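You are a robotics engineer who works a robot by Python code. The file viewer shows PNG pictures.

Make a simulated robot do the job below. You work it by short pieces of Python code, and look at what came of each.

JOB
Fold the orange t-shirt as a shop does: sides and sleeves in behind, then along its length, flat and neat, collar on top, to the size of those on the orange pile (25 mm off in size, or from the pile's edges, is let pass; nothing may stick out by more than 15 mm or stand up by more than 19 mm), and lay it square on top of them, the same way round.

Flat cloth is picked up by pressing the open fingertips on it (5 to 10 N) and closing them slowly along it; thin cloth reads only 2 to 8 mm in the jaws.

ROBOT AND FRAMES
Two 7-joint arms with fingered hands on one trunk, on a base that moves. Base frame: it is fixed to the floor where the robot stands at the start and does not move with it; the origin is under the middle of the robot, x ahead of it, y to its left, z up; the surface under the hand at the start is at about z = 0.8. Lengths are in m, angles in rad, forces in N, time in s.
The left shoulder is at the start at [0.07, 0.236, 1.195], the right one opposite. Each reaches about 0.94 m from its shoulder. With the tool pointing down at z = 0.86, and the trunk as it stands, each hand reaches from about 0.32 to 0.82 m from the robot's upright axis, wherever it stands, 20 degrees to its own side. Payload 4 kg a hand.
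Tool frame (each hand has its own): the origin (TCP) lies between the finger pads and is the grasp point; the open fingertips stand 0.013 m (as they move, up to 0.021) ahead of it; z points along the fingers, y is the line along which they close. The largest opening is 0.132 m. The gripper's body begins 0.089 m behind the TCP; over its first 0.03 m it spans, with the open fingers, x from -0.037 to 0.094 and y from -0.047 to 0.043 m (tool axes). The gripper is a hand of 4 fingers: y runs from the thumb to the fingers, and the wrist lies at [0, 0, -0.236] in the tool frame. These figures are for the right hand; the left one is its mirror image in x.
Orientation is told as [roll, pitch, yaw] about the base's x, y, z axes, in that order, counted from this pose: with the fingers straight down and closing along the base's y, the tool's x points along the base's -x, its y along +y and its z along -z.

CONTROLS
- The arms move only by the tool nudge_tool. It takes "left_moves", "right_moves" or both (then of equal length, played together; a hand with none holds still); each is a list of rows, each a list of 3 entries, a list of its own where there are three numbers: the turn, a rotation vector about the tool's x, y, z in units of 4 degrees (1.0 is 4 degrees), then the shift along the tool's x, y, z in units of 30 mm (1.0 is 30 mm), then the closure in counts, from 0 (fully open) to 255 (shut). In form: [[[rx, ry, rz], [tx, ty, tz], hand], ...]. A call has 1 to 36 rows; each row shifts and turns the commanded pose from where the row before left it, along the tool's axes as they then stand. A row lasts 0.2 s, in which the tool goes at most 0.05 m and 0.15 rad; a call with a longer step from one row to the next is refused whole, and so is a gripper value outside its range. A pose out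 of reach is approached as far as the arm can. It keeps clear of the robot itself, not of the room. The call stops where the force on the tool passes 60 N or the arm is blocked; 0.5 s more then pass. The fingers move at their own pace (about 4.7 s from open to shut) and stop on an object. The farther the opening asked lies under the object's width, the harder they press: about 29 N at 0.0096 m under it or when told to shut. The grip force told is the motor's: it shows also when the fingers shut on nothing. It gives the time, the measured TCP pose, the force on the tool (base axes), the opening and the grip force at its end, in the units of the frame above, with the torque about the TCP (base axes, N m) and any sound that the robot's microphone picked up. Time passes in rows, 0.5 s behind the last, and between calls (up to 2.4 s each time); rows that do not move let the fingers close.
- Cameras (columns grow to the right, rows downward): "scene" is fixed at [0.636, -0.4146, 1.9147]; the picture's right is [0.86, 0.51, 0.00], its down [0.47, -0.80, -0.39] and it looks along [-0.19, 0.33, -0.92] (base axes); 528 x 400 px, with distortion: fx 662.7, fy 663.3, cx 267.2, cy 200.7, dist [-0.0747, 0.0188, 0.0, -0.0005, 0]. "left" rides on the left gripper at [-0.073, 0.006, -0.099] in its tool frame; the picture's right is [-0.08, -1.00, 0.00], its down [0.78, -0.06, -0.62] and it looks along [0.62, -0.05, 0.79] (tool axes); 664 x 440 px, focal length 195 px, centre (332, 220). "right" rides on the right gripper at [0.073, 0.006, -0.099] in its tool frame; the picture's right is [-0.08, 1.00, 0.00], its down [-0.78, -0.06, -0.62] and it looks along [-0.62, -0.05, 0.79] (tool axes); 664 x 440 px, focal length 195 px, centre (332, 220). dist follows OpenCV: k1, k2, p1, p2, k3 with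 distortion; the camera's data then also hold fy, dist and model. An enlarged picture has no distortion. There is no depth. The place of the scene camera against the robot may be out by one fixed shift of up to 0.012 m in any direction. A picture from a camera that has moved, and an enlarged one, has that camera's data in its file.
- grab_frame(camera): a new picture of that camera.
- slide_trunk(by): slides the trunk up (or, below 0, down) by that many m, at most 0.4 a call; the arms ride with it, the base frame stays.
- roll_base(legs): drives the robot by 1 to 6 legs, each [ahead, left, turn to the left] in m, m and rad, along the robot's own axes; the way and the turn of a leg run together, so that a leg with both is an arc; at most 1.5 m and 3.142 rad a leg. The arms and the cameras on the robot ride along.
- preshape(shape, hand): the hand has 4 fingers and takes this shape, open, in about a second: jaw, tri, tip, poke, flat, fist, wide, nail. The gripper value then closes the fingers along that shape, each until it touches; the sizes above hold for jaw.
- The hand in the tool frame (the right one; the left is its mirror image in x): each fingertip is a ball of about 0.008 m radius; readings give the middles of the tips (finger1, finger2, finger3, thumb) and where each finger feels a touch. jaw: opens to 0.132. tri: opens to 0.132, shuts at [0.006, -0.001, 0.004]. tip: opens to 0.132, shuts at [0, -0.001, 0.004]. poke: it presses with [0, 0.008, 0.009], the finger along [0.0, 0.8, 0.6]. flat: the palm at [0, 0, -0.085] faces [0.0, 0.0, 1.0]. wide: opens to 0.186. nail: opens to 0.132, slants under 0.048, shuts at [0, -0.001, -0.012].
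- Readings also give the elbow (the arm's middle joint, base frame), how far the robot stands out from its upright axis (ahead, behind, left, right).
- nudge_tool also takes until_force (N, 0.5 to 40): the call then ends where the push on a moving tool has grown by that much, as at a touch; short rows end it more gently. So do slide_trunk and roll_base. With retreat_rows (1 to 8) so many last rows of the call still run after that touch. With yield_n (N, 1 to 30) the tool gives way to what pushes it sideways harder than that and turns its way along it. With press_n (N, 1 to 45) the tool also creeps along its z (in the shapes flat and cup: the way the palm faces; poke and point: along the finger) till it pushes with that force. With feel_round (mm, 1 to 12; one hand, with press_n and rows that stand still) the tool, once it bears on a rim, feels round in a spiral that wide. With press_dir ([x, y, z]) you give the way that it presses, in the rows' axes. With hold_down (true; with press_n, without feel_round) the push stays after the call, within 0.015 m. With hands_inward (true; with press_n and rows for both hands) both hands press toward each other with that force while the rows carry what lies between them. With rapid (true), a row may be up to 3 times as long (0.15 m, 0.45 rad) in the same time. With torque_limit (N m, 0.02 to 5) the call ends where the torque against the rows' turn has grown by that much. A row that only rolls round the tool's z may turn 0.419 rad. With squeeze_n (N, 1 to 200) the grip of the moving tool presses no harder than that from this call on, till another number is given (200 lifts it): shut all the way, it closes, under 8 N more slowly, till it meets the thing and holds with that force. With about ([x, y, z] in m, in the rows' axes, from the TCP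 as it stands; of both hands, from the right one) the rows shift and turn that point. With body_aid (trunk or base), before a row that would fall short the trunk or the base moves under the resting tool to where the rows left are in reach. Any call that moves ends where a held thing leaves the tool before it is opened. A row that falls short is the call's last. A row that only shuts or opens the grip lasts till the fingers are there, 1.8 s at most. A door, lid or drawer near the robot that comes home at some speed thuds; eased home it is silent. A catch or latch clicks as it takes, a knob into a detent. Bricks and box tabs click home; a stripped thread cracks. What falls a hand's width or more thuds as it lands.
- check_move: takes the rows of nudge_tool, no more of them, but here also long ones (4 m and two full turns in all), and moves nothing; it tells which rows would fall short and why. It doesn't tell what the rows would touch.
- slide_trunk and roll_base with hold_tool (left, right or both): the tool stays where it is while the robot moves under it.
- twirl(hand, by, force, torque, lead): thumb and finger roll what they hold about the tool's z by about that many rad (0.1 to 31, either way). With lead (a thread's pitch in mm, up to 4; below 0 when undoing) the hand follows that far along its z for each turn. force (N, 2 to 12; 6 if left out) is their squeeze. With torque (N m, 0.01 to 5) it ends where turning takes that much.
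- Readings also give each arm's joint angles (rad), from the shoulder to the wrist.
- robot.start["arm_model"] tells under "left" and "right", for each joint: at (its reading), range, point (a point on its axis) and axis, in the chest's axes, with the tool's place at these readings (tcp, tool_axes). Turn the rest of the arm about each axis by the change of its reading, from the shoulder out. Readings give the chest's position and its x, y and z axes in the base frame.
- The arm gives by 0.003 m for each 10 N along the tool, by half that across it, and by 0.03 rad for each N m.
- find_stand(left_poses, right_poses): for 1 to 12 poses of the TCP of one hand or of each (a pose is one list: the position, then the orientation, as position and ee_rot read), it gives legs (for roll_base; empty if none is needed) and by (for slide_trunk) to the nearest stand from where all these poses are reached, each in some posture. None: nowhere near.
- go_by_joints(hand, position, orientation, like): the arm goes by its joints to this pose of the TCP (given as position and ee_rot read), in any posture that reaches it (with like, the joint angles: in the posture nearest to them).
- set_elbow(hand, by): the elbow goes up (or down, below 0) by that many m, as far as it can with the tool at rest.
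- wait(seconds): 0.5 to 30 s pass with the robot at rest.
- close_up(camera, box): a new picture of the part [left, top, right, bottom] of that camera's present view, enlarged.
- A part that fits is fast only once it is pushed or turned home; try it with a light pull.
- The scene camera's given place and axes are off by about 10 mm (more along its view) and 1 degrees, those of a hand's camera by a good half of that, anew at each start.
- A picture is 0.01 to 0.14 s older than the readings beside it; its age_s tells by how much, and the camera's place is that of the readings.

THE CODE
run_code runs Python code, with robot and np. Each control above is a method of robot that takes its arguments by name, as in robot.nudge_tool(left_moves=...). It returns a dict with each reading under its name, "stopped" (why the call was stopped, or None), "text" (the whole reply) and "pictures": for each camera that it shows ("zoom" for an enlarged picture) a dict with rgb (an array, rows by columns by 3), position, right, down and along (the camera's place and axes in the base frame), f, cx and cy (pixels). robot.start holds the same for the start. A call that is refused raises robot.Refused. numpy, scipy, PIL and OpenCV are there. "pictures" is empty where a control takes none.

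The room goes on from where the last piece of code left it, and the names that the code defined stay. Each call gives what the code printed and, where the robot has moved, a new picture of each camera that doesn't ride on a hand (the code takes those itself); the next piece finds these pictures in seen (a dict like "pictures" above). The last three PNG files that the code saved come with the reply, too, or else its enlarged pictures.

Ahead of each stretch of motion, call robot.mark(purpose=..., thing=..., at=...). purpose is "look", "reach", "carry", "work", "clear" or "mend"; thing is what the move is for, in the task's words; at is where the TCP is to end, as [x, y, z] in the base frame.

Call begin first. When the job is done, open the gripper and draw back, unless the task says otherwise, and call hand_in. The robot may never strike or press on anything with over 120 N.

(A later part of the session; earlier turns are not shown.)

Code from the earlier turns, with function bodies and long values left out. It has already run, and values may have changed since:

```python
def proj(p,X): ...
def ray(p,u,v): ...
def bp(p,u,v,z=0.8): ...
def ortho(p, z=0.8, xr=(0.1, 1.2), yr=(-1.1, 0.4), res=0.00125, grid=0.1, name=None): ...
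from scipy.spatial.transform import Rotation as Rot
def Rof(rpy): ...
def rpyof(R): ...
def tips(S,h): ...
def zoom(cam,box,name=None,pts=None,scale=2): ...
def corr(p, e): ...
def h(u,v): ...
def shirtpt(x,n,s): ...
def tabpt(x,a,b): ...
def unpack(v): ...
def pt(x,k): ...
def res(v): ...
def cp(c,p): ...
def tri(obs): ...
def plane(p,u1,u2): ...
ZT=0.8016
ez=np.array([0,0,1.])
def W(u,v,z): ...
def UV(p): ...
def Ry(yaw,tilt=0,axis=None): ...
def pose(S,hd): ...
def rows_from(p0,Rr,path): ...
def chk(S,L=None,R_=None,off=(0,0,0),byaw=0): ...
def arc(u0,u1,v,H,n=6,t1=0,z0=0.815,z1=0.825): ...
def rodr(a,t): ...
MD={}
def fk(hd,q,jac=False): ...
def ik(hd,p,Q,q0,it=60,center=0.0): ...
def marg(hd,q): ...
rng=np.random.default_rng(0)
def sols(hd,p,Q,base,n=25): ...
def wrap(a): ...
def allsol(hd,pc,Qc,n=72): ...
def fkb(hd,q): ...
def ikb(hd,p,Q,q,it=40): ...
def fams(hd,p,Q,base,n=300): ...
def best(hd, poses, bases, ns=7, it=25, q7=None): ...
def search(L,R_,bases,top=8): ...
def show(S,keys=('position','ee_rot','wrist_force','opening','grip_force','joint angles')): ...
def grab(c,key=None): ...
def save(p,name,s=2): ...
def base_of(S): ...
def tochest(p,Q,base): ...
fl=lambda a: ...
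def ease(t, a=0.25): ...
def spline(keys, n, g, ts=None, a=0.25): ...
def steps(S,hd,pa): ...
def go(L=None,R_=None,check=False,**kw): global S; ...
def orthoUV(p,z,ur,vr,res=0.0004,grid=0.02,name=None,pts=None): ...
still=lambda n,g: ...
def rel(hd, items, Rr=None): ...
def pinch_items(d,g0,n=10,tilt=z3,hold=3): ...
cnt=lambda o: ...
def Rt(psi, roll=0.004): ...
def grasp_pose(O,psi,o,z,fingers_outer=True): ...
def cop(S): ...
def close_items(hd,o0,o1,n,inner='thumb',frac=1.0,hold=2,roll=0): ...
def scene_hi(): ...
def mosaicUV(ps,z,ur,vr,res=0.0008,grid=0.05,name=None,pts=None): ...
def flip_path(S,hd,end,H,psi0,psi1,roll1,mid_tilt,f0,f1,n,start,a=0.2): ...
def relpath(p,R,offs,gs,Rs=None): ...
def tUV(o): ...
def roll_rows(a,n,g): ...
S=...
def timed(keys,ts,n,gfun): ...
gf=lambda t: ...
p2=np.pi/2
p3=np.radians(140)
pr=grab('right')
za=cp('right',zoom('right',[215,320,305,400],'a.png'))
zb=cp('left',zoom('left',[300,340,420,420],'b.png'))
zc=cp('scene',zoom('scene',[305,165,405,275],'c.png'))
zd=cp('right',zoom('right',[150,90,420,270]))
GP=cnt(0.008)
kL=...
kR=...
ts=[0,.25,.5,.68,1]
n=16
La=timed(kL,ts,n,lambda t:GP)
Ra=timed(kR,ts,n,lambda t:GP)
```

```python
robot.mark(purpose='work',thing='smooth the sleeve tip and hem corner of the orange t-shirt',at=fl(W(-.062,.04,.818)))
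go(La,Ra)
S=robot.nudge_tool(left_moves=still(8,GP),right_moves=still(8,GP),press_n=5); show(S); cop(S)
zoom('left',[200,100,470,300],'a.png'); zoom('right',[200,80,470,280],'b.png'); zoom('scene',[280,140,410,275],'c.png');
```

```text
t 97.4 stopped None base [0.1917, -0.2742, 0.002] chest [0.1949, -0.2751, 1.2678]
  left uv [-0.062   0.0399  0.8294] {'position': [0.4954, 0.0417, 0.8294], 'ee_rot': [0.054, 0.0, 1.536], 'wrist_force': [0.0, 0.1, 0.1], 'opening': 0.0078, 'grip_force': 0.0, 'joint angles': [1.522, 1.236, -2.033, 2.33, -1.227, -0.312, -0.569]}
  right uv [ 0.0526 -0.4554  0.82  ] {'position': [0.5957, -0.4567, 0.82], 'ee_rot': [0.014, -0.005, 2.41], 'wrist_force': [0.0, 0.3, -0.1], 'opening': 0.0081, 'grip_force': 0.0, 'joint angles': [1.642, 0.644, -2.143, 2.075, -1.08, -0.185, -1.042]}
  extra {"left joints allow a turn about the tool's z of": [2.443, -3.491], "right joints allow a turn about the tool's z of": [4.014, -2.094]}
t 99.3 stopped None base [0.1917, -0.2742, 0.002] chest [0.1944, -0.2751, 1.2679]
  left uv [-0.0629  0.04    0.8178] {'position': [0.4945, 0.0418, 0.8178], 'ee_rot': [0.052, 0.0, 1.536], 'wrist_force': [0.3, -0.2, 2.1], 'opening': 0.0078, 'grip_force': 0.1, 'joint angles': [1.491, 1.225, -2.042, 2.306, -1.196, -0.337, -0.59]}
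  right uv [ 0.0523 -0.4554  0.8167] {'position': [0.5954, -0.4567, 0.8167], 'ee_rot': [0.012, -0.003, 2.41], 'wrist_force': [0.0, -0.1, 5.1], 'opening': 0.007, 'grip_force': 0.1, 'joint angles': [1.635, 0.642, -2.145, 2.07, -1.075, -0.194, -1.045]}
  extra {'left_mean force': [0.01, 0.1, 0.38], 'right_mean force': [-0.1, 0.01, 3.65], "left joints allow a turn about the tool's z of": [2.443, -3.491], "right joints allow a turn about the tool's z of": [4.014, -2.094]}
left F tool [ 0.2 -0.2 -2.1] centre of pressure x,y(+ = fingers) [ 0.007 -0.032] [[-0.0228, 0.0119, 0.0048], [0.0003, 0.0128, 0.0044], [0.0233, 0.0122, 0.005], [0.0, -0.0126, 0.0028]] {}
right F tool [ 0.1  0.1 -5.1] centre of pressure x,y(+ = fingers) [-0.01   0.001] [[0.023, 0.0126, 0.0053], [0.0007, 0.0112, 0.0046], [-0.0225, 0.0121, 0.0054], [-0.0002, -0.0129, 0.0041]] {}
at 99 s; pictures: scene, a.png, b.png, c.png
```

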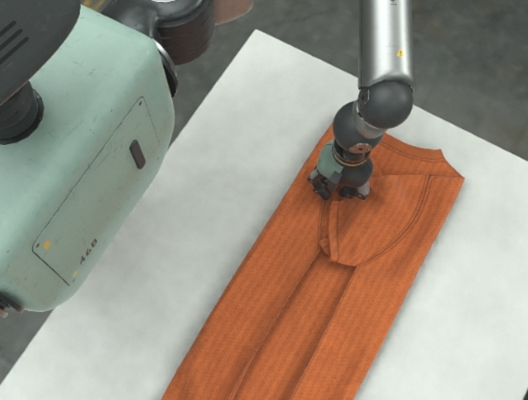

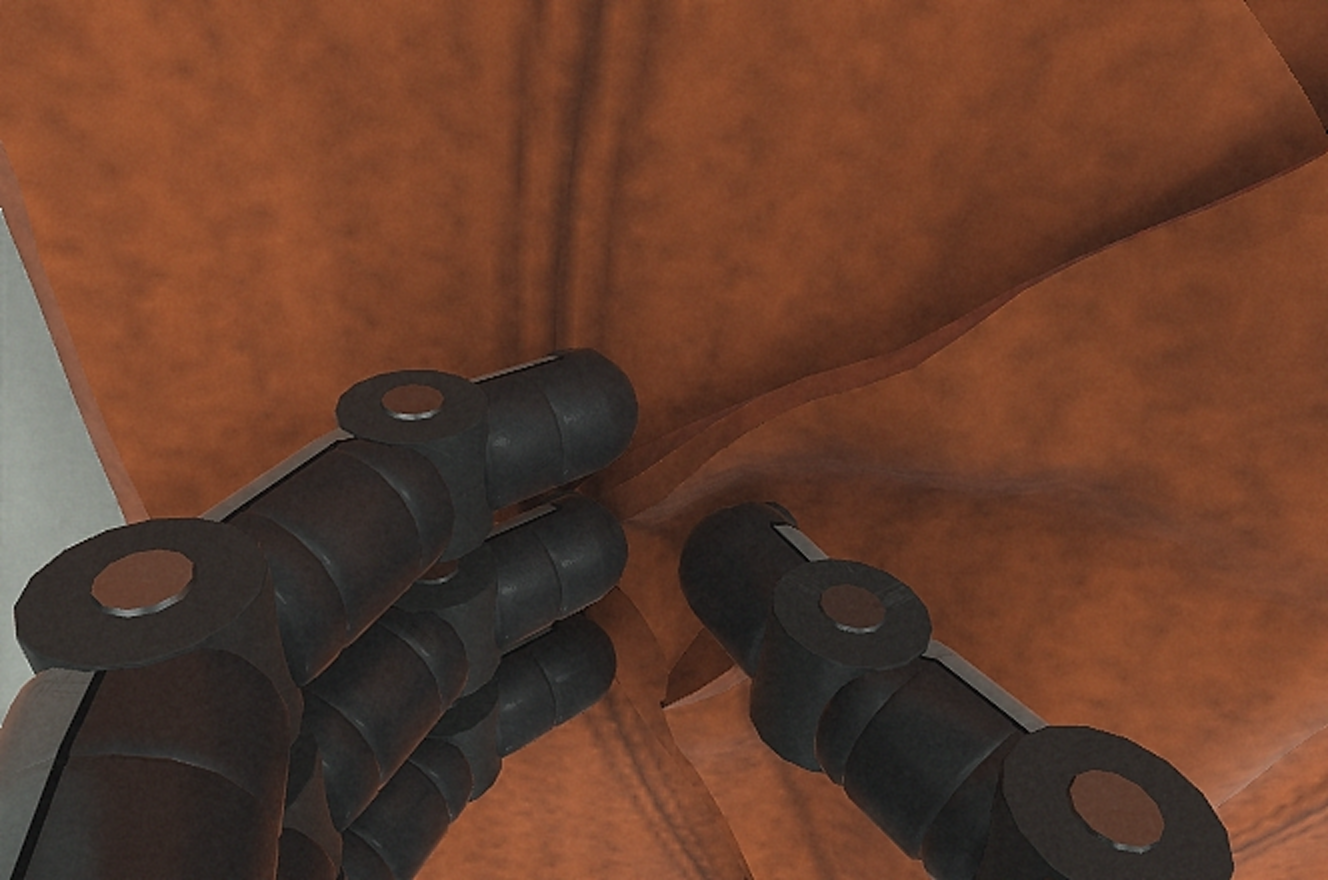

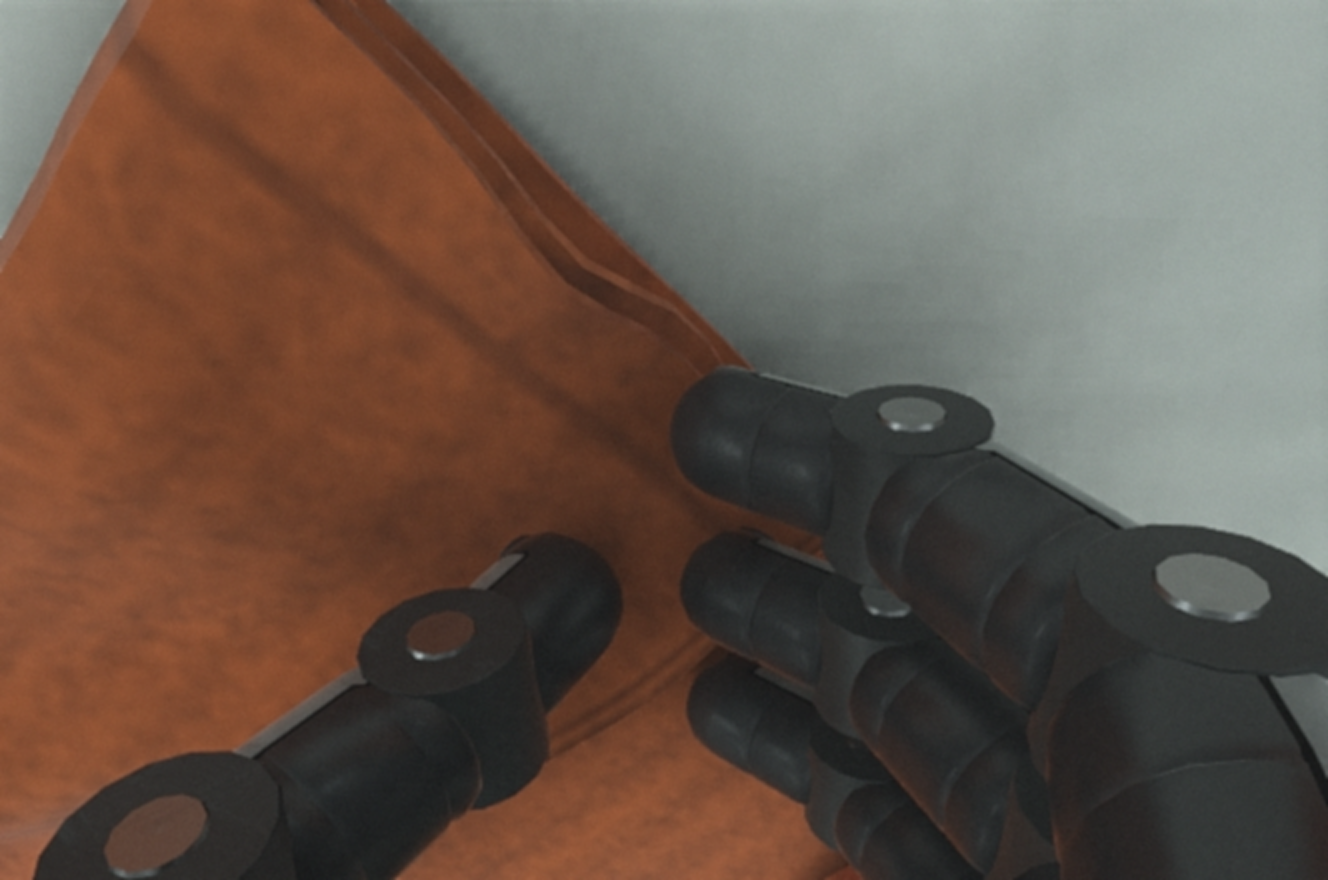

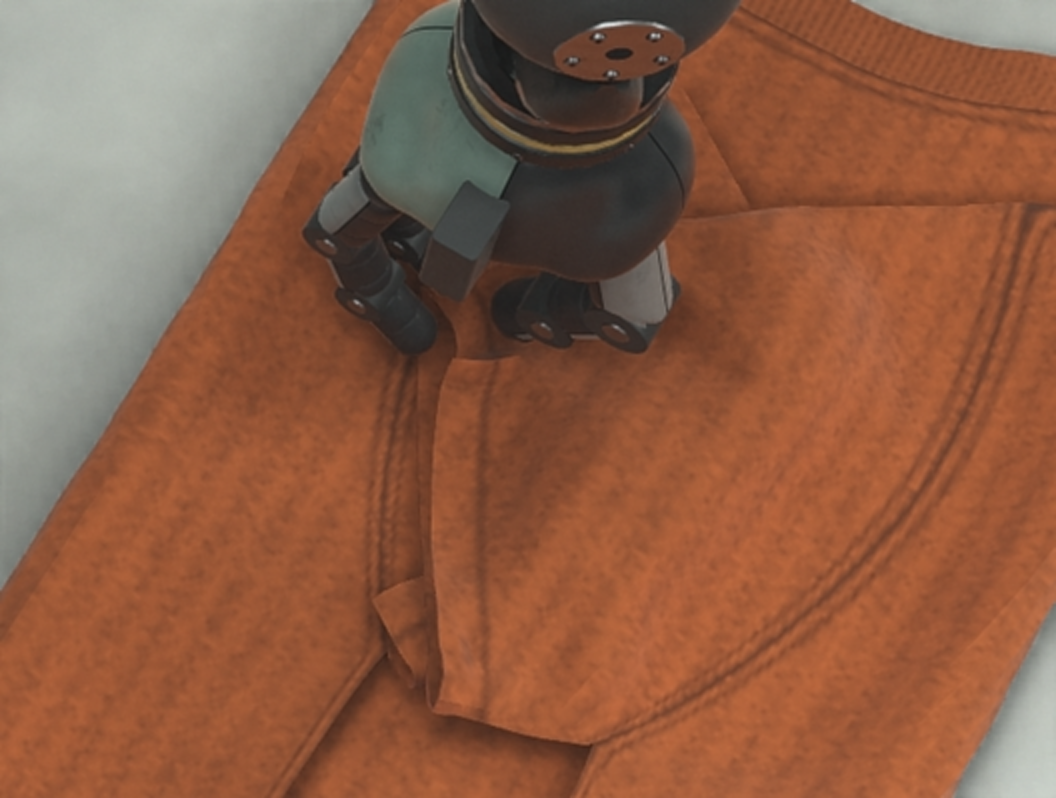

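```python
kL=[pose(S,'left'),(W(-.060,.036,.846),Rt(p2,.06)),(W(-.030,-.02,.856),Rt(p2,.06)),(W(-.016,-.048,.843),Rt(p2,.04)),(W(-.016,-.050,.826),Rt(p2,.03))]
kR=[pose(S,'right'),(W(.046,-.455,.842),Rt(p3,.01)),(W(-.030,-.440,.848),Rt(p3,.01)),(W(-.040,-.444,.827),Rt(p3,.01)),(W(-.029,-.455,.821),Rt(p3,.01))]
ts=[0,.22,.55,.8,1]; n=13
La=timed(kL,ts,n,lambda t:GP); Ra=timed(kR,ts,n,lambda t:GP)
go(La,Ra,check=True)
robot.mark(purpose='work',thing='smooth the cuffs and near hem corner of the orange t-shirt',at=fl(W(-.016,-.05,.82)))
go(La,Ra)
S=robot.nudge_tool(left_moves=still(6,GP),right_moves=still(6,GP),press_n=5); show(S); cop(S)
zoom('left',[200,100,470,300],'a.png'); zoom('right',[200,80,470,280],'b.png'); zoom('scene',[280,140,410,275],'c.png');
```

```text
[(np.float64(0.019), np.float64(0.006)), (np.float64(0.024), np.float64(0.002))]
every row is in reach
t 102.5 stopped None base [0.1917, -0.2742, 0.002] chest [0.195, -0.2757, 1.265]
  left uv [-0.0159 -0.0502  0.8257] {'position': [0.5389, -0.0497, 0.8257], 'ee_rot': [0.031, 0.005, 1.543], 'wrist_force': [-0.1, 0.3, 0.2], 'opening': 0.0087, 'grip_force': 0.1, 'joint angles': [1.494, 0.894, -1.967, 2.253, -1.241, -0.29, -0.284]}
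  right uv [-0.0293 -0.4559  0.8194] {'position': [0.5138, -0.4549, 0.8194], 'ee_rot': [0.014, -0.007, 2.419], 'wrist_force': [0.0, 1.0, 0.6], 'opening': 0.0075, 'grip_force': 0.1, 'joint angles': [1.611, 0.663, -2.171, 2.316, -1.112, -0.34, -0.857]}
  extra {"left joints allow a turn about the tool's z of": [2.793, -3.316], "right joints allow a turn about the tool's z of": [3.84, -2.094]}
t 104.2 stopped None base [0.1917, -0.2742, 0.002] chest [0.1945, -0.2755, 1.265]
  left uv [-0.0159 -0.0505  0.8191] {'position': [0.5389, -0.05, 0.8191], 'ee_rot': [0.031, 0.005, 1.545], 'wrist_force': [0.1, 0.3, 1.8], 'opening': 0.0081, 'grip_force': 0.0, 'joint angles': [1.478, 0.888, -1.97, 2.238, -1.229, -0.304, -0.297]}
  right uv [-0.0295 -0.4558  0.8168] {'position': [0.5136, -0.4548, 0.8168], 'ee_rot': [0.014, -0.005, 2.419], 'wrist_force': [-0.6, 0.6, 4.9], 'opening': 0.0067, 'grip_force': 0.0, 'joint angles': [1.604, 0.663, -2.173, 2.309, -1.108, -0.347, -0.862]}
  extra {'left_mean force': [-0.1, 0.19, 0.96], 'right_mean force': [-0.41, 0.72, 2.92], "left joints allow a turn about the tool's z of": [2.793, -3.316], "right joints allow a turn about the tool's z of": [3.84, -2.094]}
left F tool [-0.3 -0.  -1.8] centre of pressure x,y(+ = fingers) [ 0.013 -0.017] [[-0.0228, 0.0119, 0.0048], [0.0003, 0.0128, 0.0044], [0.0233, 0.0122, 0.005], [-0.0003, -0.0139, 0.0029]] {}
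right F tool [-0.9  0.  -4.9] centre of pressure x,y(+ = fingers) [-0.008  0.001] [[0.0231, 0.0108, 0.005], [0.0002, 0.0114, 0.005], [-0.0225, 0.0121, 0.0054], [-0.0002, -0.0129, 0.0041]] {}
at 104 s; pictures: scene, a.png, b.png, c.png
```

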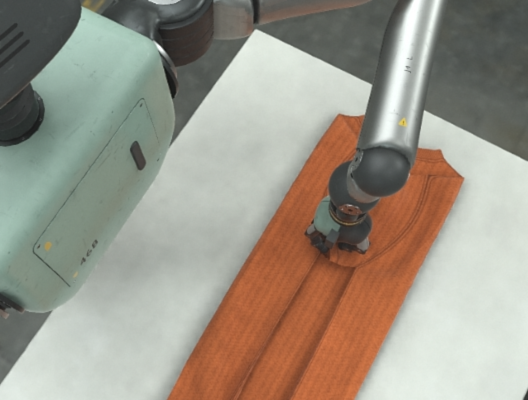

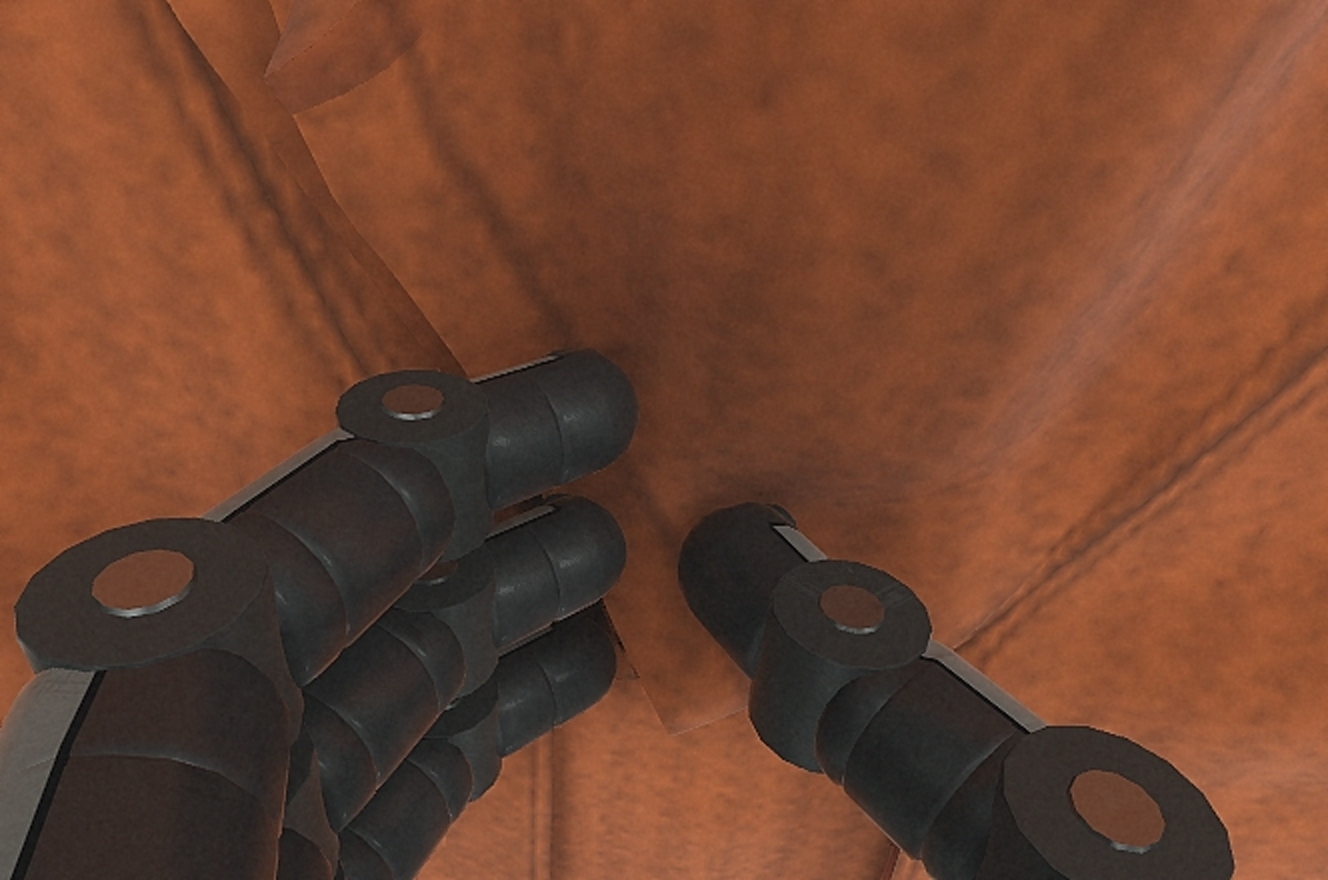

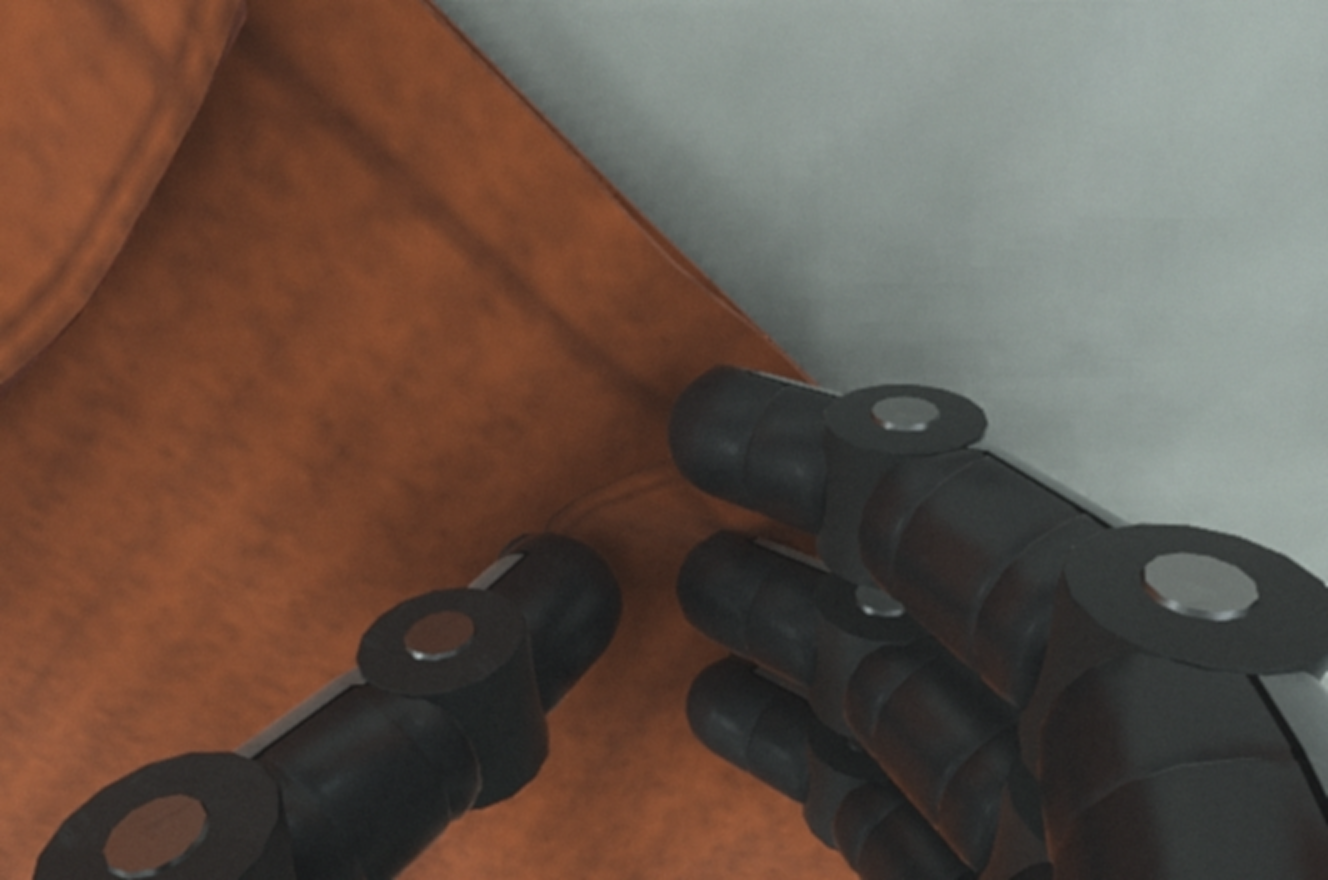

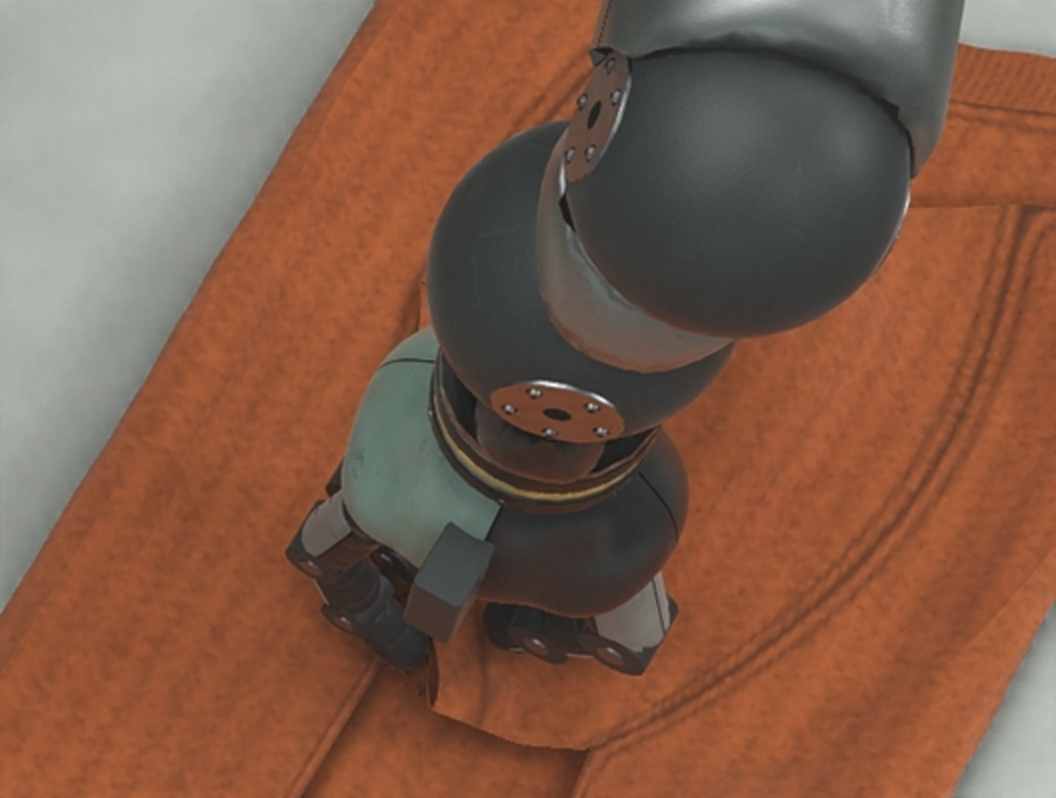

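```python
def Rside(hd,phi,gam,beta=0.0,head=0.0):
    # robot frame: hand points inward; phi 0 = fingers on top and camera toward the robot, pi/2 hanging, pi = flipped
    s=1 if hd=='left' else -1
    z=np.array([0,-s,0.]); y=np.array([0,0,1.]); R=np.stack([np.cross(y,z),y,z],1)
    R=Rot.from_rotvec([0,0,s*beta]).as_matrix()@R
    R=Rot.from_rotvec([0,phi,0]).as_matrix()@R
    R=Rot.from_rotvec([s*gam,0,0]).as_matrix()@R
    return Rot.from_rotvec([0,0,head]).as_matrix()@R
print(np.round(Rside('left',0,.6),2),np.round(Rside('right',0,.6),2),sep='\n')
def dp(hd,seq,n=500,step=0.75,verbose=True):
    m=MD[hd]; sets=[]
    for p,Q,b in seq:
        pc,Qc=tochest(p,Q,b)
        q0=m['lo']+(m['hi']-m['lo'])*rng.uniform(.05,.95,(n,7))
        if sets and len(sets[-1]): q0[:n//2]=np.clip(sets[-1][rng.integers(len(sets[-1]),size=n//2)]+rng.normal(0,.1,(n//2,7)),m['lo'],m['hi'])
        q,e,pts=ikb(hd,pc,Qc,q0,30); ok=(e<1e-3)&(pts[:,3,1]*(1 if hd=='left' else -1)>0.2)&(q[:,3]>0.35); sets.append(q[ok])
    if any(len(s)==0 for s in sets): print(hd,'no solution at',[i for i,s in enumerate(sets) if len(s)==0]); return None
    mg=[np.minimum(s-m['lo'],m['hi']-s).min(1) for s in sets]; V=mg[0].copy(); back=[]; tot=mg[0].copy()
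    for i in range(1,len(sets)):
        D=np.abs(sets[i][:,None]-sets[i-1][None]).max(2); C=np.where(D<step,V[None]+0.02*tot[None]-0.02*D,-9); k=C.argmax(1); back.append(k)
        V=np.where(C.max(1)>-5,np.minimum(V[k],mg[i]),-9); tot=tot[k]+mg[i]
    k=np.argmax(V+0.02*tot); bestv=V[k]; path=[sets[-1][k]]
    for i in range(len(sets)-2,-1,-1): k=back[i][k]; path.append(sets[i][k])
    path=path[::-1]; print(hd,'min margin',round(bestv,2))
    if verbose:
        for q in path: print('   ',np.round(q,2),round(marg(hd,q).min(),2),np.round(fk(hd,q)[2][3],2))
    return path
def seqB(hd,f0=0.48,cz0=1.25,dy=-0.04):
    s=1 if hd=='left' else -1; r=np.radians; o=[]
    for f,z,ph,ga,cz,d in[(f0,.815,0,35,cz0,0),(f0,.88,15,25,cz0,0),(f0,.95,35,12,cz0,0),(f0+.02,1.1,55,0,cz0,0),(f0+.04,1.3,70,0,1.35,0),(f0+.08,1.52,90,0,1.45,0),
        (.64,1.50,90,0,1.45,dy),(.55,1.40,90,0,1.40,dy),(.45,1.30,90,0,1.35,dy),(.34,1.18,90,0,1.3,dy),(.42,1.10,95,0,1.3,dy),(.52,1.0,105,0,1.3,dy),(.58,.93,130,8,1.3,dy),(.61,.88,155,20,1.3,dy),(.62,.85,180,30,1.3,dy)]:
        o.append((np.array([f,s*.115+d,z]),Rside(hd,r(ph),r(ga)),(0,0,0,cz)))
    return o
for hd in('left','right'): dp(hd,seqB(hd))
```

```text
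[[ 1.    0.    0.  ]
 [ 0.   -0.56 -0.83]
 [ 0.    0.83 -0.56]]
[[-1.    0.    0.  ]
 [ 0.    0.56  0.83]
 [ 0.    0.83 -0.56]]
left min margin 0.06
    [ 0.99  0.97 -1.52  1.67 -0.61  0.45  0.64] 0.85 [ 0.25  0.51 -0.12]
    [ 0.85  1.03 -1.26  1.72 -0.67  0.58  0.9 ] 0.8 [ 0.23  0.52 -0.13]
    [ 0.66  1.05 -0.97  1.74 -0.68  0.75  1.28] 0.77 [ 0.2   0.52 -0.14]
    [ 0.56  0.99 -0.54  1.83 -0.78  0.83  1.85] 0.69 [ 0.2   0.52 -0.16]
    [ 0.77  0.98 -0.51  1.83 -0.79  0.82  2.33] 0.67 [ 0.23  0.52 -0.13]
    [ 1.08  0.77 -0.39  1.6  -1.16  0.75  2.7 ] 0.31 [ 0.31  0.47 -0.1 ]
    [ 1.32  0.67 -0.77  1.28 -1.03  0.85  2.57] 0.44 [ 0.35  0.43 -0.05]
    [ 0.89  0.71 -0.36  1.72 -1.1   0.65  2.64] 0.36 [ 0.29  0.46 -0.15]
    [ 0.48  0.69 -0.04  2.1  -1.15  0.57  2.69] 0.31 [ 0.22  0.46 -0.22]
    [ 0.03  0.51  0.3   2.4  -1.35  0.55  2.57] 0.11 [ 0.11  0.41 -0.3 ]
    [ 0.18  0.88 -0.28  2.05 -0.88  0.65  2.42] 0.47 [ 0.14  0.5  -0.22]
    [ 0.6   0.79 -0.83  1.49 -0.81  0.85  2.35] 0.66 [ 0.23  0.47 -0.2 ]
    [ 0.83  0.61 -1.03  1.04 -0.99  0.88  2.53] 0.47 [ 0.3   0.41 -0.19]
    [ 0.95  0.44 -1.06  0.7  -1.21  0.72  2.74] 0.26 [ 0.34  0.36 -0.18]
    [ 0.98  0.28 -0.78  0.41 -1.4   0.31  2.93] 0.06 [ 0.36  0.31 -0.17]
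right min margin -9.0
    [ 0.98  0.97 -1.52  1.66 -0.61  0.45  0.63] 0.85 [ 0.25 -0.5  -0.12]
    [ 0.85  1.04 -1.26  1.71 -0.66  0.58  0.9 ] 0.8 [ 0.22 -0.52 -0.13]
    [ 0.65  1.05 -0.96  1.74 -0.69  0.75  1.27] 0.78 [ 0.2  -0.52 -0.14]
    [ 0.56  0.99 -0.54  1.82 -0.77  0.83  1.85] 0.69 [ 0.2  -0.52 -0.16]
    [ 0.76  0.99 -0.51  1.83 -0.79  0.83  2.33] 0.67 [ 0.23 -0.52 -0.13]
    [ 1.08  0.77 -0.38  1.6  -1.16  0.76  2.69] 0.31 [ 0.31 -0.47 -0.09]
    [ 1.43  0.82 -0.97  1.19 -0.99  1.09  2.53] 0.47 [ 0.32 -0.47 -0.02]
    [ 0.92  0.93 -0.45  1.64 -1.04  0.9   2.6 ] 0.4 [ 0.26 -0.5  -0.11]
    [ 0.41  1.24 -0.29  2.05 -0.53  0.92  2.81] 0.19 [ 0.14 -0.56 -0.1 ]
    [ 0.56  1.7  -1.04  2.33  0.11  0.92  2.75] 0.18 [ 0.07 -0.58  0.03]
    [ 0.89  1.39 -1.39  2.   -0.06  0.96  2.69] 0.32 [ 0.14 -0.57 -0.05]
    [ 1.35  0.86 -2.37  1.35  1.04  1.   -2.8 ] 0.19 [ 0.3  -0.48 -0.07]
    [ 1.15  0.74 -2.07  1.03  0.7   1.16 -2.52] 0.48 [ 0.31 -0.45 -0.12]
    [ 1.2   0.68 -2.01  0.96  0.14  1.12 -2.5 ] 0.51 [ 0.33 -0.43 -0.12]
    [ 1.25  0.63 -2.03  0.95 -0.15  1.01 -2.25] 0.54 [ 0.34 -0.42 -0.1 ]
at 104 s; pictures: none, as the robot has not moved
```

```python
def bestpos(hd,p,Q,b,n=160):
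    m=MD[hd]; pc,Qc=tochest(p,Q,b); q0=np.clip(np.array([.8,.4,-.6,.9,-1.1,.5,2.6])+rng.normal(0,.45,(n,7)),m['lo'],m['hi'])
    q,e,pts=ikb(hd,pc,Qc,q0,35); ok=(e<1e-3)&(q[:,6]>1)&(q[:,3]>.35)&(q[:,2]<.6)
    if not ok.any(): return -1,None
    mg=np.minimum(q-m['lo'],m['hi']-q).min(1); mg[~ok]=-1; k=mg.argmax(); return mg[k],q[k]
r=np.radians
for cz in(1.08,1.15,1.22,1.30):
  for ga,be in((30,0),(20,0),(30,-20),(20,-20),(25,20)):
    out=[]
    for ph in(150,165,180):
        a,qa=bestpos('left',np.array([.62,.115-.03,.85]),Rside('left',r(ph),r(ga),r(be)),(0,0,0,cz)); b,qb=bestpos('right',np.array([.62,-.115-.03,.85]),Rside('right',r(ph),r(ga),r(be)),(0,0,0,cz))
        out.append((ph,round(float(a),2),round(float(b),2)))
    print(cz,ga,be,out,None if qb is None else np.round(qb,2))
print(np.round(Rside('left',np.pi,0,r(20))[:,2],2))
```

```text
1.08 30 0 [(150, -1.0, -1.0), (165, -1.0, -1.0), (180, -1.0, -1.0)] None
1.08 20 0 [(150, 0.0, 0.05), (165, -1.0, -1.0), (180, -1.0, -1.0)] None
1.08 30 -20 [(150, -1.0, -1.0), (165, -1.0, -1.0), (180, -1.0, -1.0)] None
1.08 20 -20 [(150, -1.0, 0.01), (165, -1.0, -1.0), (180, -1.0, -1.0)] None
1.08 25 20 [(150, 0.11, 0.18), (165, 0.0, 0.0), (180, -1.0, -1.0)] None
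1.15 30 0 [(150, 0.04, 0.09), (165, -1.0, -1.0), (180, -1.0, -1.0)] None
1.15 20 0 [(150, 0.12, 0.16), (165, -1.0, 0.01), (180, -1.0, -1.0)] None
1.15 30 -20 [(150, 0.08, 0.1), (165, -1.0, -1.0), (180, -1.0, -1.0)] None
1.15 20 -20 [(150, 0.14, 0.15), (165, -1.0, -1.0), (180, -1.0, -1.0)] None
1.15 25 20 [(150, 0.18, 0.24), (165, -1.0, 0.0), (180, -1.0, -1.0)] None
1.22 30 0 [(150, 0.16, 0.2), (165, 0.01, 0.05), (180, -1.0, -1.0)] None
1.22 20 0 [(150, 0.23, 0.27), (165, 0.1, 0.14), (180, -1.0, 0.01)] [ 1.09  0.48 -1.1   0.52 -1.45  0.81  2.99]
1.22 30 -20 [(150, 0.23, 0.23), (165, 0.04, 0.04), (180, -1.0, -1.0)] None
1.22 20 -20 [(150, 0.28, 0.29), (165, 0.09, 0.09), (180, -1.0, -1.0)] None
1.22 25 20 [(150, 0.16, 0.15), (165, -1.0, -1.0), (180, -1.0, -1.0)] None
1.3 30 0 [(150, 0.3, 0.33), (165, 0.18, 0.21), (180, 0.07, 0.0)] [ 1.1   0.36 -1.35  0.35 -1.3   0.86  3.  ]
1.3 20 0 [(150, 0.36, 0.27), (165, 0.12, 0.01), (180, -1.0, -1.0)] None
1.3 30 -20 [(150, 0.38, 0.38), (165, 0.22, 0.22), (180, 0.06, 0.04)] [ 0.44  0.27  0.14  1.06 -1.42 -0.3   2.95]
1.3 20 -20 [(150, 0.42, 0.42), (165, 0.26, 0.26), (180, 0.1, 0.09)] [ 0.48  0.35 -0.    0.89 -1.38  0.01  2.91]
1.3 25 20 [(150, -1.0, -1.0), (165, -1.0, -1.0), (180, -1.0, -1.0)] None
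[-0.34 -0.94 -0.  ]
at 104 s; pictures: none, as the robot has not moved
```

```python
for cz in(1.30,1.34,1.38,1.42):
  for ga,be in((30,0),(38,0),(30,-10),(38,-10),(30,-20),(38,-20)):
    out=[]
    for ph in(155,168,180):
        a,qa=bestpos('left',np.array([.612,.115-.03,.85]),Rside('left',r(ph),r(ga),r(be)),(0,0,0,cz),100); b,qb=bestpos('right',np.array([.612,-.115-.03,.85]),Rside('right',r(ph),r(ga),r(be)),(0,0,0,cz),100)
        out.append((ph,round(float(a),2),round(float(b),2)))
    print(cz,ga,be,out,None if qb is None else np.round(qb,2))
```

```text
1.3 30 0 [(155, 0.25, 0.26), (168, 0.14, 0.17), (180, 0.04, 0.08)] [ 1.06  0.38 -1.15  0.38 -1.39  0.68  2.93]
1.3 38 0 [(155, 0.18, 0.22), (168, 0.07, 0.1), (180, -1.0, 0.0)] [ 0.92  0.43 -0.69  0.61 -1.46  0.14  3.  ]
1.3 30 -10 [(155, 0.27, 0.29), (168, 0.13, 0.15), (180, 0.01, 0.02)] [ 0.64  0.42 -0.23  0.84 -1.44 -0.03  2.98]
1.3 38 -10 [(155, 0.22, 0.24), (168, 0.09, 0.1), (180, -1.0, -1.0)] None
1.3 30 -20 [(155, 0.32, 0.32), (168, 0.18, 0.18), (180, 0.04, 0.03)] [ 0.41  0.28  0.14  1.1  -1.43 -0.3   2.97]
1.3 38 -20 [(155, 0.29, 0.29), (168, 0.15, 0.14), (180, 0.02, 0.0)] [ 0.4   0.22  0.2   1.21 -1.47 -0.51  3.  ]
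1.34 30 0 [(155, 0.32, 0.31), (168, 0.17, 0.08), (180, -1.0, -1.0)] None
1.34 38 0 [(155, 0.26, 0.27), (168, 0.16, 0.18), (180, 0.08, 0.07)] [ 1.03  0.35 -1.08  0.36 -1.34  0.48  2.93]
1.34 30 -10 [(155, 0.34, 0.36), (168, 0.22, 0.23), (180, 0.12, 0.12)] [ 0.71  0.42 -0.43  0.65 -1.35  0.13  2.88]
1.34 38 -10 [(155, 0.3, 0.31), (168, 0.18, 0.19), (180, 0.08, 0.07)] [ 0.62  0.37 -0.2   0.83 -1.4  -0.21  2.93]
1.34 30 -20 [(155, 0.4, 0.38), (168, 0.27, 0.26), (180, 0.16, 0.14)] [ 0.43  0.31  0.03  0.97 -1.33 -0.19  2.86]
1.34 38 -20 [(155, 0.36, 0.37), (168, 0.25, 0.24), (180, 0.14, 0.11)] [ 0.39  0.26  0.1   1.1  -1.34 -0.41  2.89]
1.38 30 0 [(155, 0.09, -1.0), (168, -1.0, -1.0), (180, -1.0, -1.0)] None
1.38 38 0 [(155, 0.32, 0.25), (168, 0.11, 0.02), (180, -1.0, -1.0)] None
1.38 30 -10 [(155, 0.41, 0.35), (168, 0.31, 0.27), (180, 0.22, 0.16)] [ 0.86  0.37 -0.89  0.35 -1.21  0.53  2.84]
1.38 38 -10 [(155, 0.38, 0.38), (168, 0.27, 0.27), (180, 0.19, 0.18)] [ 0.68  0.38 -0.39  0.64 -1.29 -0.05  2.83]
1.38 30 -20 [(155, 0.47, 0.46), (168, 0.35, 0.34), (180, 0.26, 0.23)] [ 0.48  0.34 -0.13  0.78 -1.23 -0.04  2.77]
1.38 38 -20 [(155, 0.45, 0.44), (168, 0.34, 0.32), (180, 0.25, 0.22)] [ 0.41  0.29  0.01  0.96 -1.24 -0.32  2.78]
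1.42 30 0 [(155, -1.0, -1.0), (168, -1.0, -1.0), (180, -1.0, -1.0)] None
1.42 38 0 [(155, -1.0, -1.0), (168, -1.0, -1.0), (180, -1.0, -1.0)] None
1.42 30 -10 [(155, 0.08, -1.0), (168, 0.02, -1.0), (180, -1.0, -1.0)] None
1.42 38 -10 [(155, 0.39, 0.32), (168, 0.36, 0.25), (180, 0.29, 0.16)] [ 0.84  0.34 -0.88  0.35 -1.13  0.38  2.84]
1.42 30 -20 [(155, 0.39, 0.28), (168, 0.43, 0.35), (180, 0.35, 0.33)] [ 0.61  0.35 -0.38  0.49 -1.14  0.2   2.68]
1.42 38 -20 [(155, 0.52, 0.51), (168, 0.43, 0.4), (180, 0.35, 0.32)] [ 0.47  0.31 -0.12  0.77 -1.15 -0.18  2.68]
at 104 s; pictures: none, as the robot has not moved
```

```python
BE=r(-15)
def seqB2(hd,f0=0.50,dy=-0.03):
    s=1 if hd=='left' else -1; o=[]
    for f,z,ph,ga,cz,d,w in[(f0,.95,0,50,1.265,0,.22),(f0,.815,0,35,1.265,0,.16),(f0,.815,0,35,1.265,0,.115),(f0,.88,20,22,1.265,0,.115),(f0,.95,40,10,1.265,0,.115),(f0,1.1,60,0,1.265,0,.115),(f0+.02,1.32,75,0,1.265,0,.115),(f0+.06,1.52,90,0,1.45,0,.115),
        (.64,1.50,90,0,1.45,dy,.115),(.55,1.40,90,0,1.45,dy,.115),(.45,1.30,90,0,1.45,dy,.115),(.34,1.18,90,0,1.45,dy,.115),(.42,1.10,98,0,1.40,dy,.115),(.52,1.0,105,0,1.40,dy,.115),(.575,.93,125,8,1.40,dy,.115),(.605,.88,150,20,1.40,dy,.115),(.612,.85,175,32,1.40,dy,.115),(.612,.86,175,32,1.40,dy,.17)]:
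        o.append((np.array([f,s*w+d,z]),Rside(hd,r(ph),r(ga),BE),(0,0,0,cz)))
    return o
def emulate(seqf):
    c=np.array(S['chest position']); kw={}
    for hd in('left','right'):
        p0,Q0=pose(S,hd); pa=[(p0+ez*.12,Q0,200)]+[(p+np.array([c[0]-.004,c[1],c[2]-b[3]]),Q,200) for p,Q,b in seqf(hd)]
        kw[hd+'_moves']=rows_from(p0,Q0,pa)
    try: print('\n'.join(l for l in robot.check_move(**kw)['text'].split('\n') if 'fingertips' not in l))
    except robot.Refused as e: print('refused',e)
emulate(seqB2)
```

```text
every row is in reach
at 104 s; pictures: scene
```

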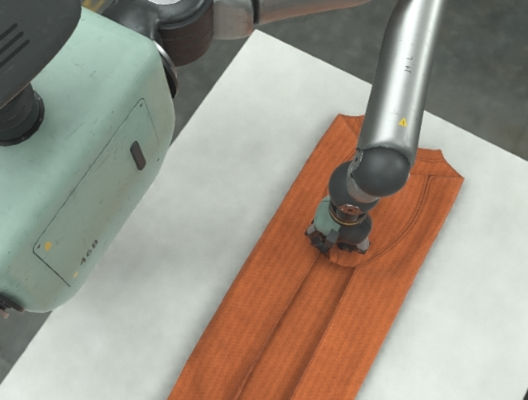

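```python
def mk(be,cz,phe,gae):
    def f(hd):
        o=seqB2(hd); s=1 if hd=='left' else -1; out=[]
        spec=[(0,50),(0,35),(0,35),(20,22),(40,10),(60,0),(75,0),(90,0),(90,0),(90,0),(90,0),(90,0),(98,0),(105,0),(125,8),(150,20),(phe,gae),(phe,gae)]
        for i,((p,Q,b),(ph,ga)) in enumerate(zip(o,spec)): out.append((p,Rside(hd,r(ph),r(ga),r(be)),(0,0,0,cz if i>=12 else b[3])))
        return out
    return f
for a in[(-5,1.35,175,32),(-5,1.37,175,35),(0,1.34,170,35),(-8,1.38,178,33),(-5,1.33,170,30)]:
    print(a); emulate(mk(*a))
```

```text
(-5, 1.35, 175, 32)
every row is in reach
(-5, 1.37, 175, 35)
every row is in reach
(0, 1.34, 170, 35)
every row is in reach
(-8, 1.38, 178, 33)
every row is in reach
(-5, 1.33, 170, 30)
every row is in reach
at 104 s; pictures: scene
```

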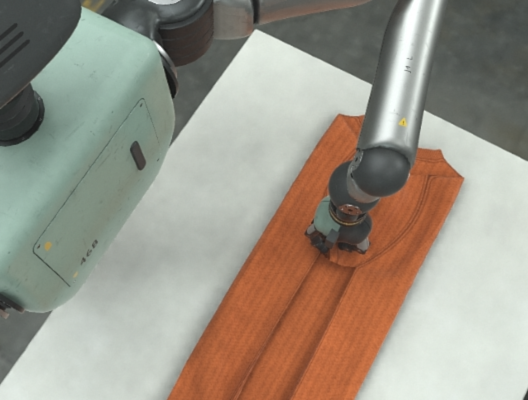

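```python
kL=[pose(S,'left'),(W(-.015,-.042,.852),Rt(r(85),.03)),(W(-.008,.05,.866),Rt(r(40),-.08)),(W(-.004,.108,.845),Rt(r(3),-.2)),(W(-.004,.112,.822),Rt(0,-.2))]
kR=[pose(S,'right'),(W(-.028,-.455,.845),Rt(p3,.01)),(W(.0,-.45,.92),Rt(r(120),.0)),(W(.05,-.44,.97),Rt(r(97),.0)),(W(.06,-.44,.975),Rt(r(90),0))]
ts=[0,.17,.52,.82,1]; n=19
La=timed(kL,ts,n,lambda t:GP); Ra=timed(kR,ts,n,lambda t:cnt(0.05))
sl=[(W(-.004,.112+.136*t,.815),Rt(0,-.2),GP) for t in(.5,1)]
go(La+sl,Ra+[Ra[-1]]*2,check=True)
robot.mark(purpose='reach',thing='back of the collar of the orange t-shirt',at=fl(W(-.004,.112,.815)))
go(La,Ra)
S=robot.nudge_tool(left_moves=still(7,GP),press_n=5); show(S); cop(S)
pr=grab('right','r5'); save(pr,'a.png'); zoom('right',[200,290,460,440],'b.png'); save(grab('left'),'c.png')
```

```text
[(np.float64(0.068), np.float64(0.119)), (np.float64(0.015), np.float64(0.07))]
every row is in reach
t 108.7 stopped None base [0.1917, -0.2742, 0.002] chest [0.1945, -0.2748, 1.2655]
  left uv [-0.0041  0.1127  0.8218] {'position': [0.5554, 0.1128, 0.8218], 'ee_rot': [-0.202, 0.004, -0.026], 'wrist_force': [-0.2, 0.0, 0.2], 'opening': 0.009, 'grip_force': 0.0, 'joint angles': [1.6, 1.436, -2.073, 2.025, -1.038, -0.023, -2.637]}
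  right uv [ 0.0602 -0.4399  0.9734] {'position': [0.6037, -0.4415, 0.9734], 'ee_rot': [0.0, 0.0, 1.538], 'wrist_force': [0.5, 0.2, -0.2], 'opening': 0.0499, 'grip_force': 0.0, 'joint angles': [1.986, 0.675, -1.995, 2.244, -1.25, 0.152, -0.01]}
  extra {"left joints allow a turn about the tool's z of": [0.349, -5.585], "right joints allow a turn about the tool's z of": [2.967, -2.967]}
t 110.7 stopped None base [0.1917, -0.2742, 0.002] chest [0.194, -0.275, 1.2655]
  left uv [-0.0042  0.1111  0.8151] {'position': [0.5553, 0.1112, 0.8151], 'ee_rot': [-0.201, 0.002, -0.024], 'wrist_force': [-0.3, 1.6, 4.6], 'opening': 0.0087, 'grip_force': 0.1, 'joint angles': [1.581, 1.426, -2.079, 2.018, -1.016, -0.031, -2.637]}
  right uv [ 0.0595 -0.4401  0.973 ] {'position': [0.603, -0.4416, 0.973], 'ee_rot': [0.0, 0.0, 1.539], 'wrist_force': [0.2, -0.1, -0.2], 'opening': 0.0499, 'grip_force': 0.0, 'joint angles': [1.986, 0.675, -1.997, 2.244, -1.25, 0.152, -0.012]}
  extra {'left_mean force': [-0.24, 0.51, 1.86], 'right_mean force': [0.38, 0.01, -0.27], "left joints allow a turn about the tool's z of": [0.349, -5.585]}
left F tool [ 0.3  0.6 -4.8] centre of pressure x,y(+ = fingers) [-0.011  0.005] [[-0.0228, 0.0119, 0.0048], [0.0003, 0.0128, 0.0044], [0.0233, 0.0122, 0.005], [0.0003, -0.0138, 0.0027]] {}
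right F tool [ 0.1 -0.2  0.2] centre of pressure x,y(+ = fingers) [-0.04   0.087] [[0.0234, 0.0325, 0.0058], [0.0, 0.0329, 0.0051], [-0.0237, 0.0331, 0.0052], [-0.0003, -0.0345, 0.0037]] {}
at 111 s; pictures: scene, a.png, b.png, c.png
```

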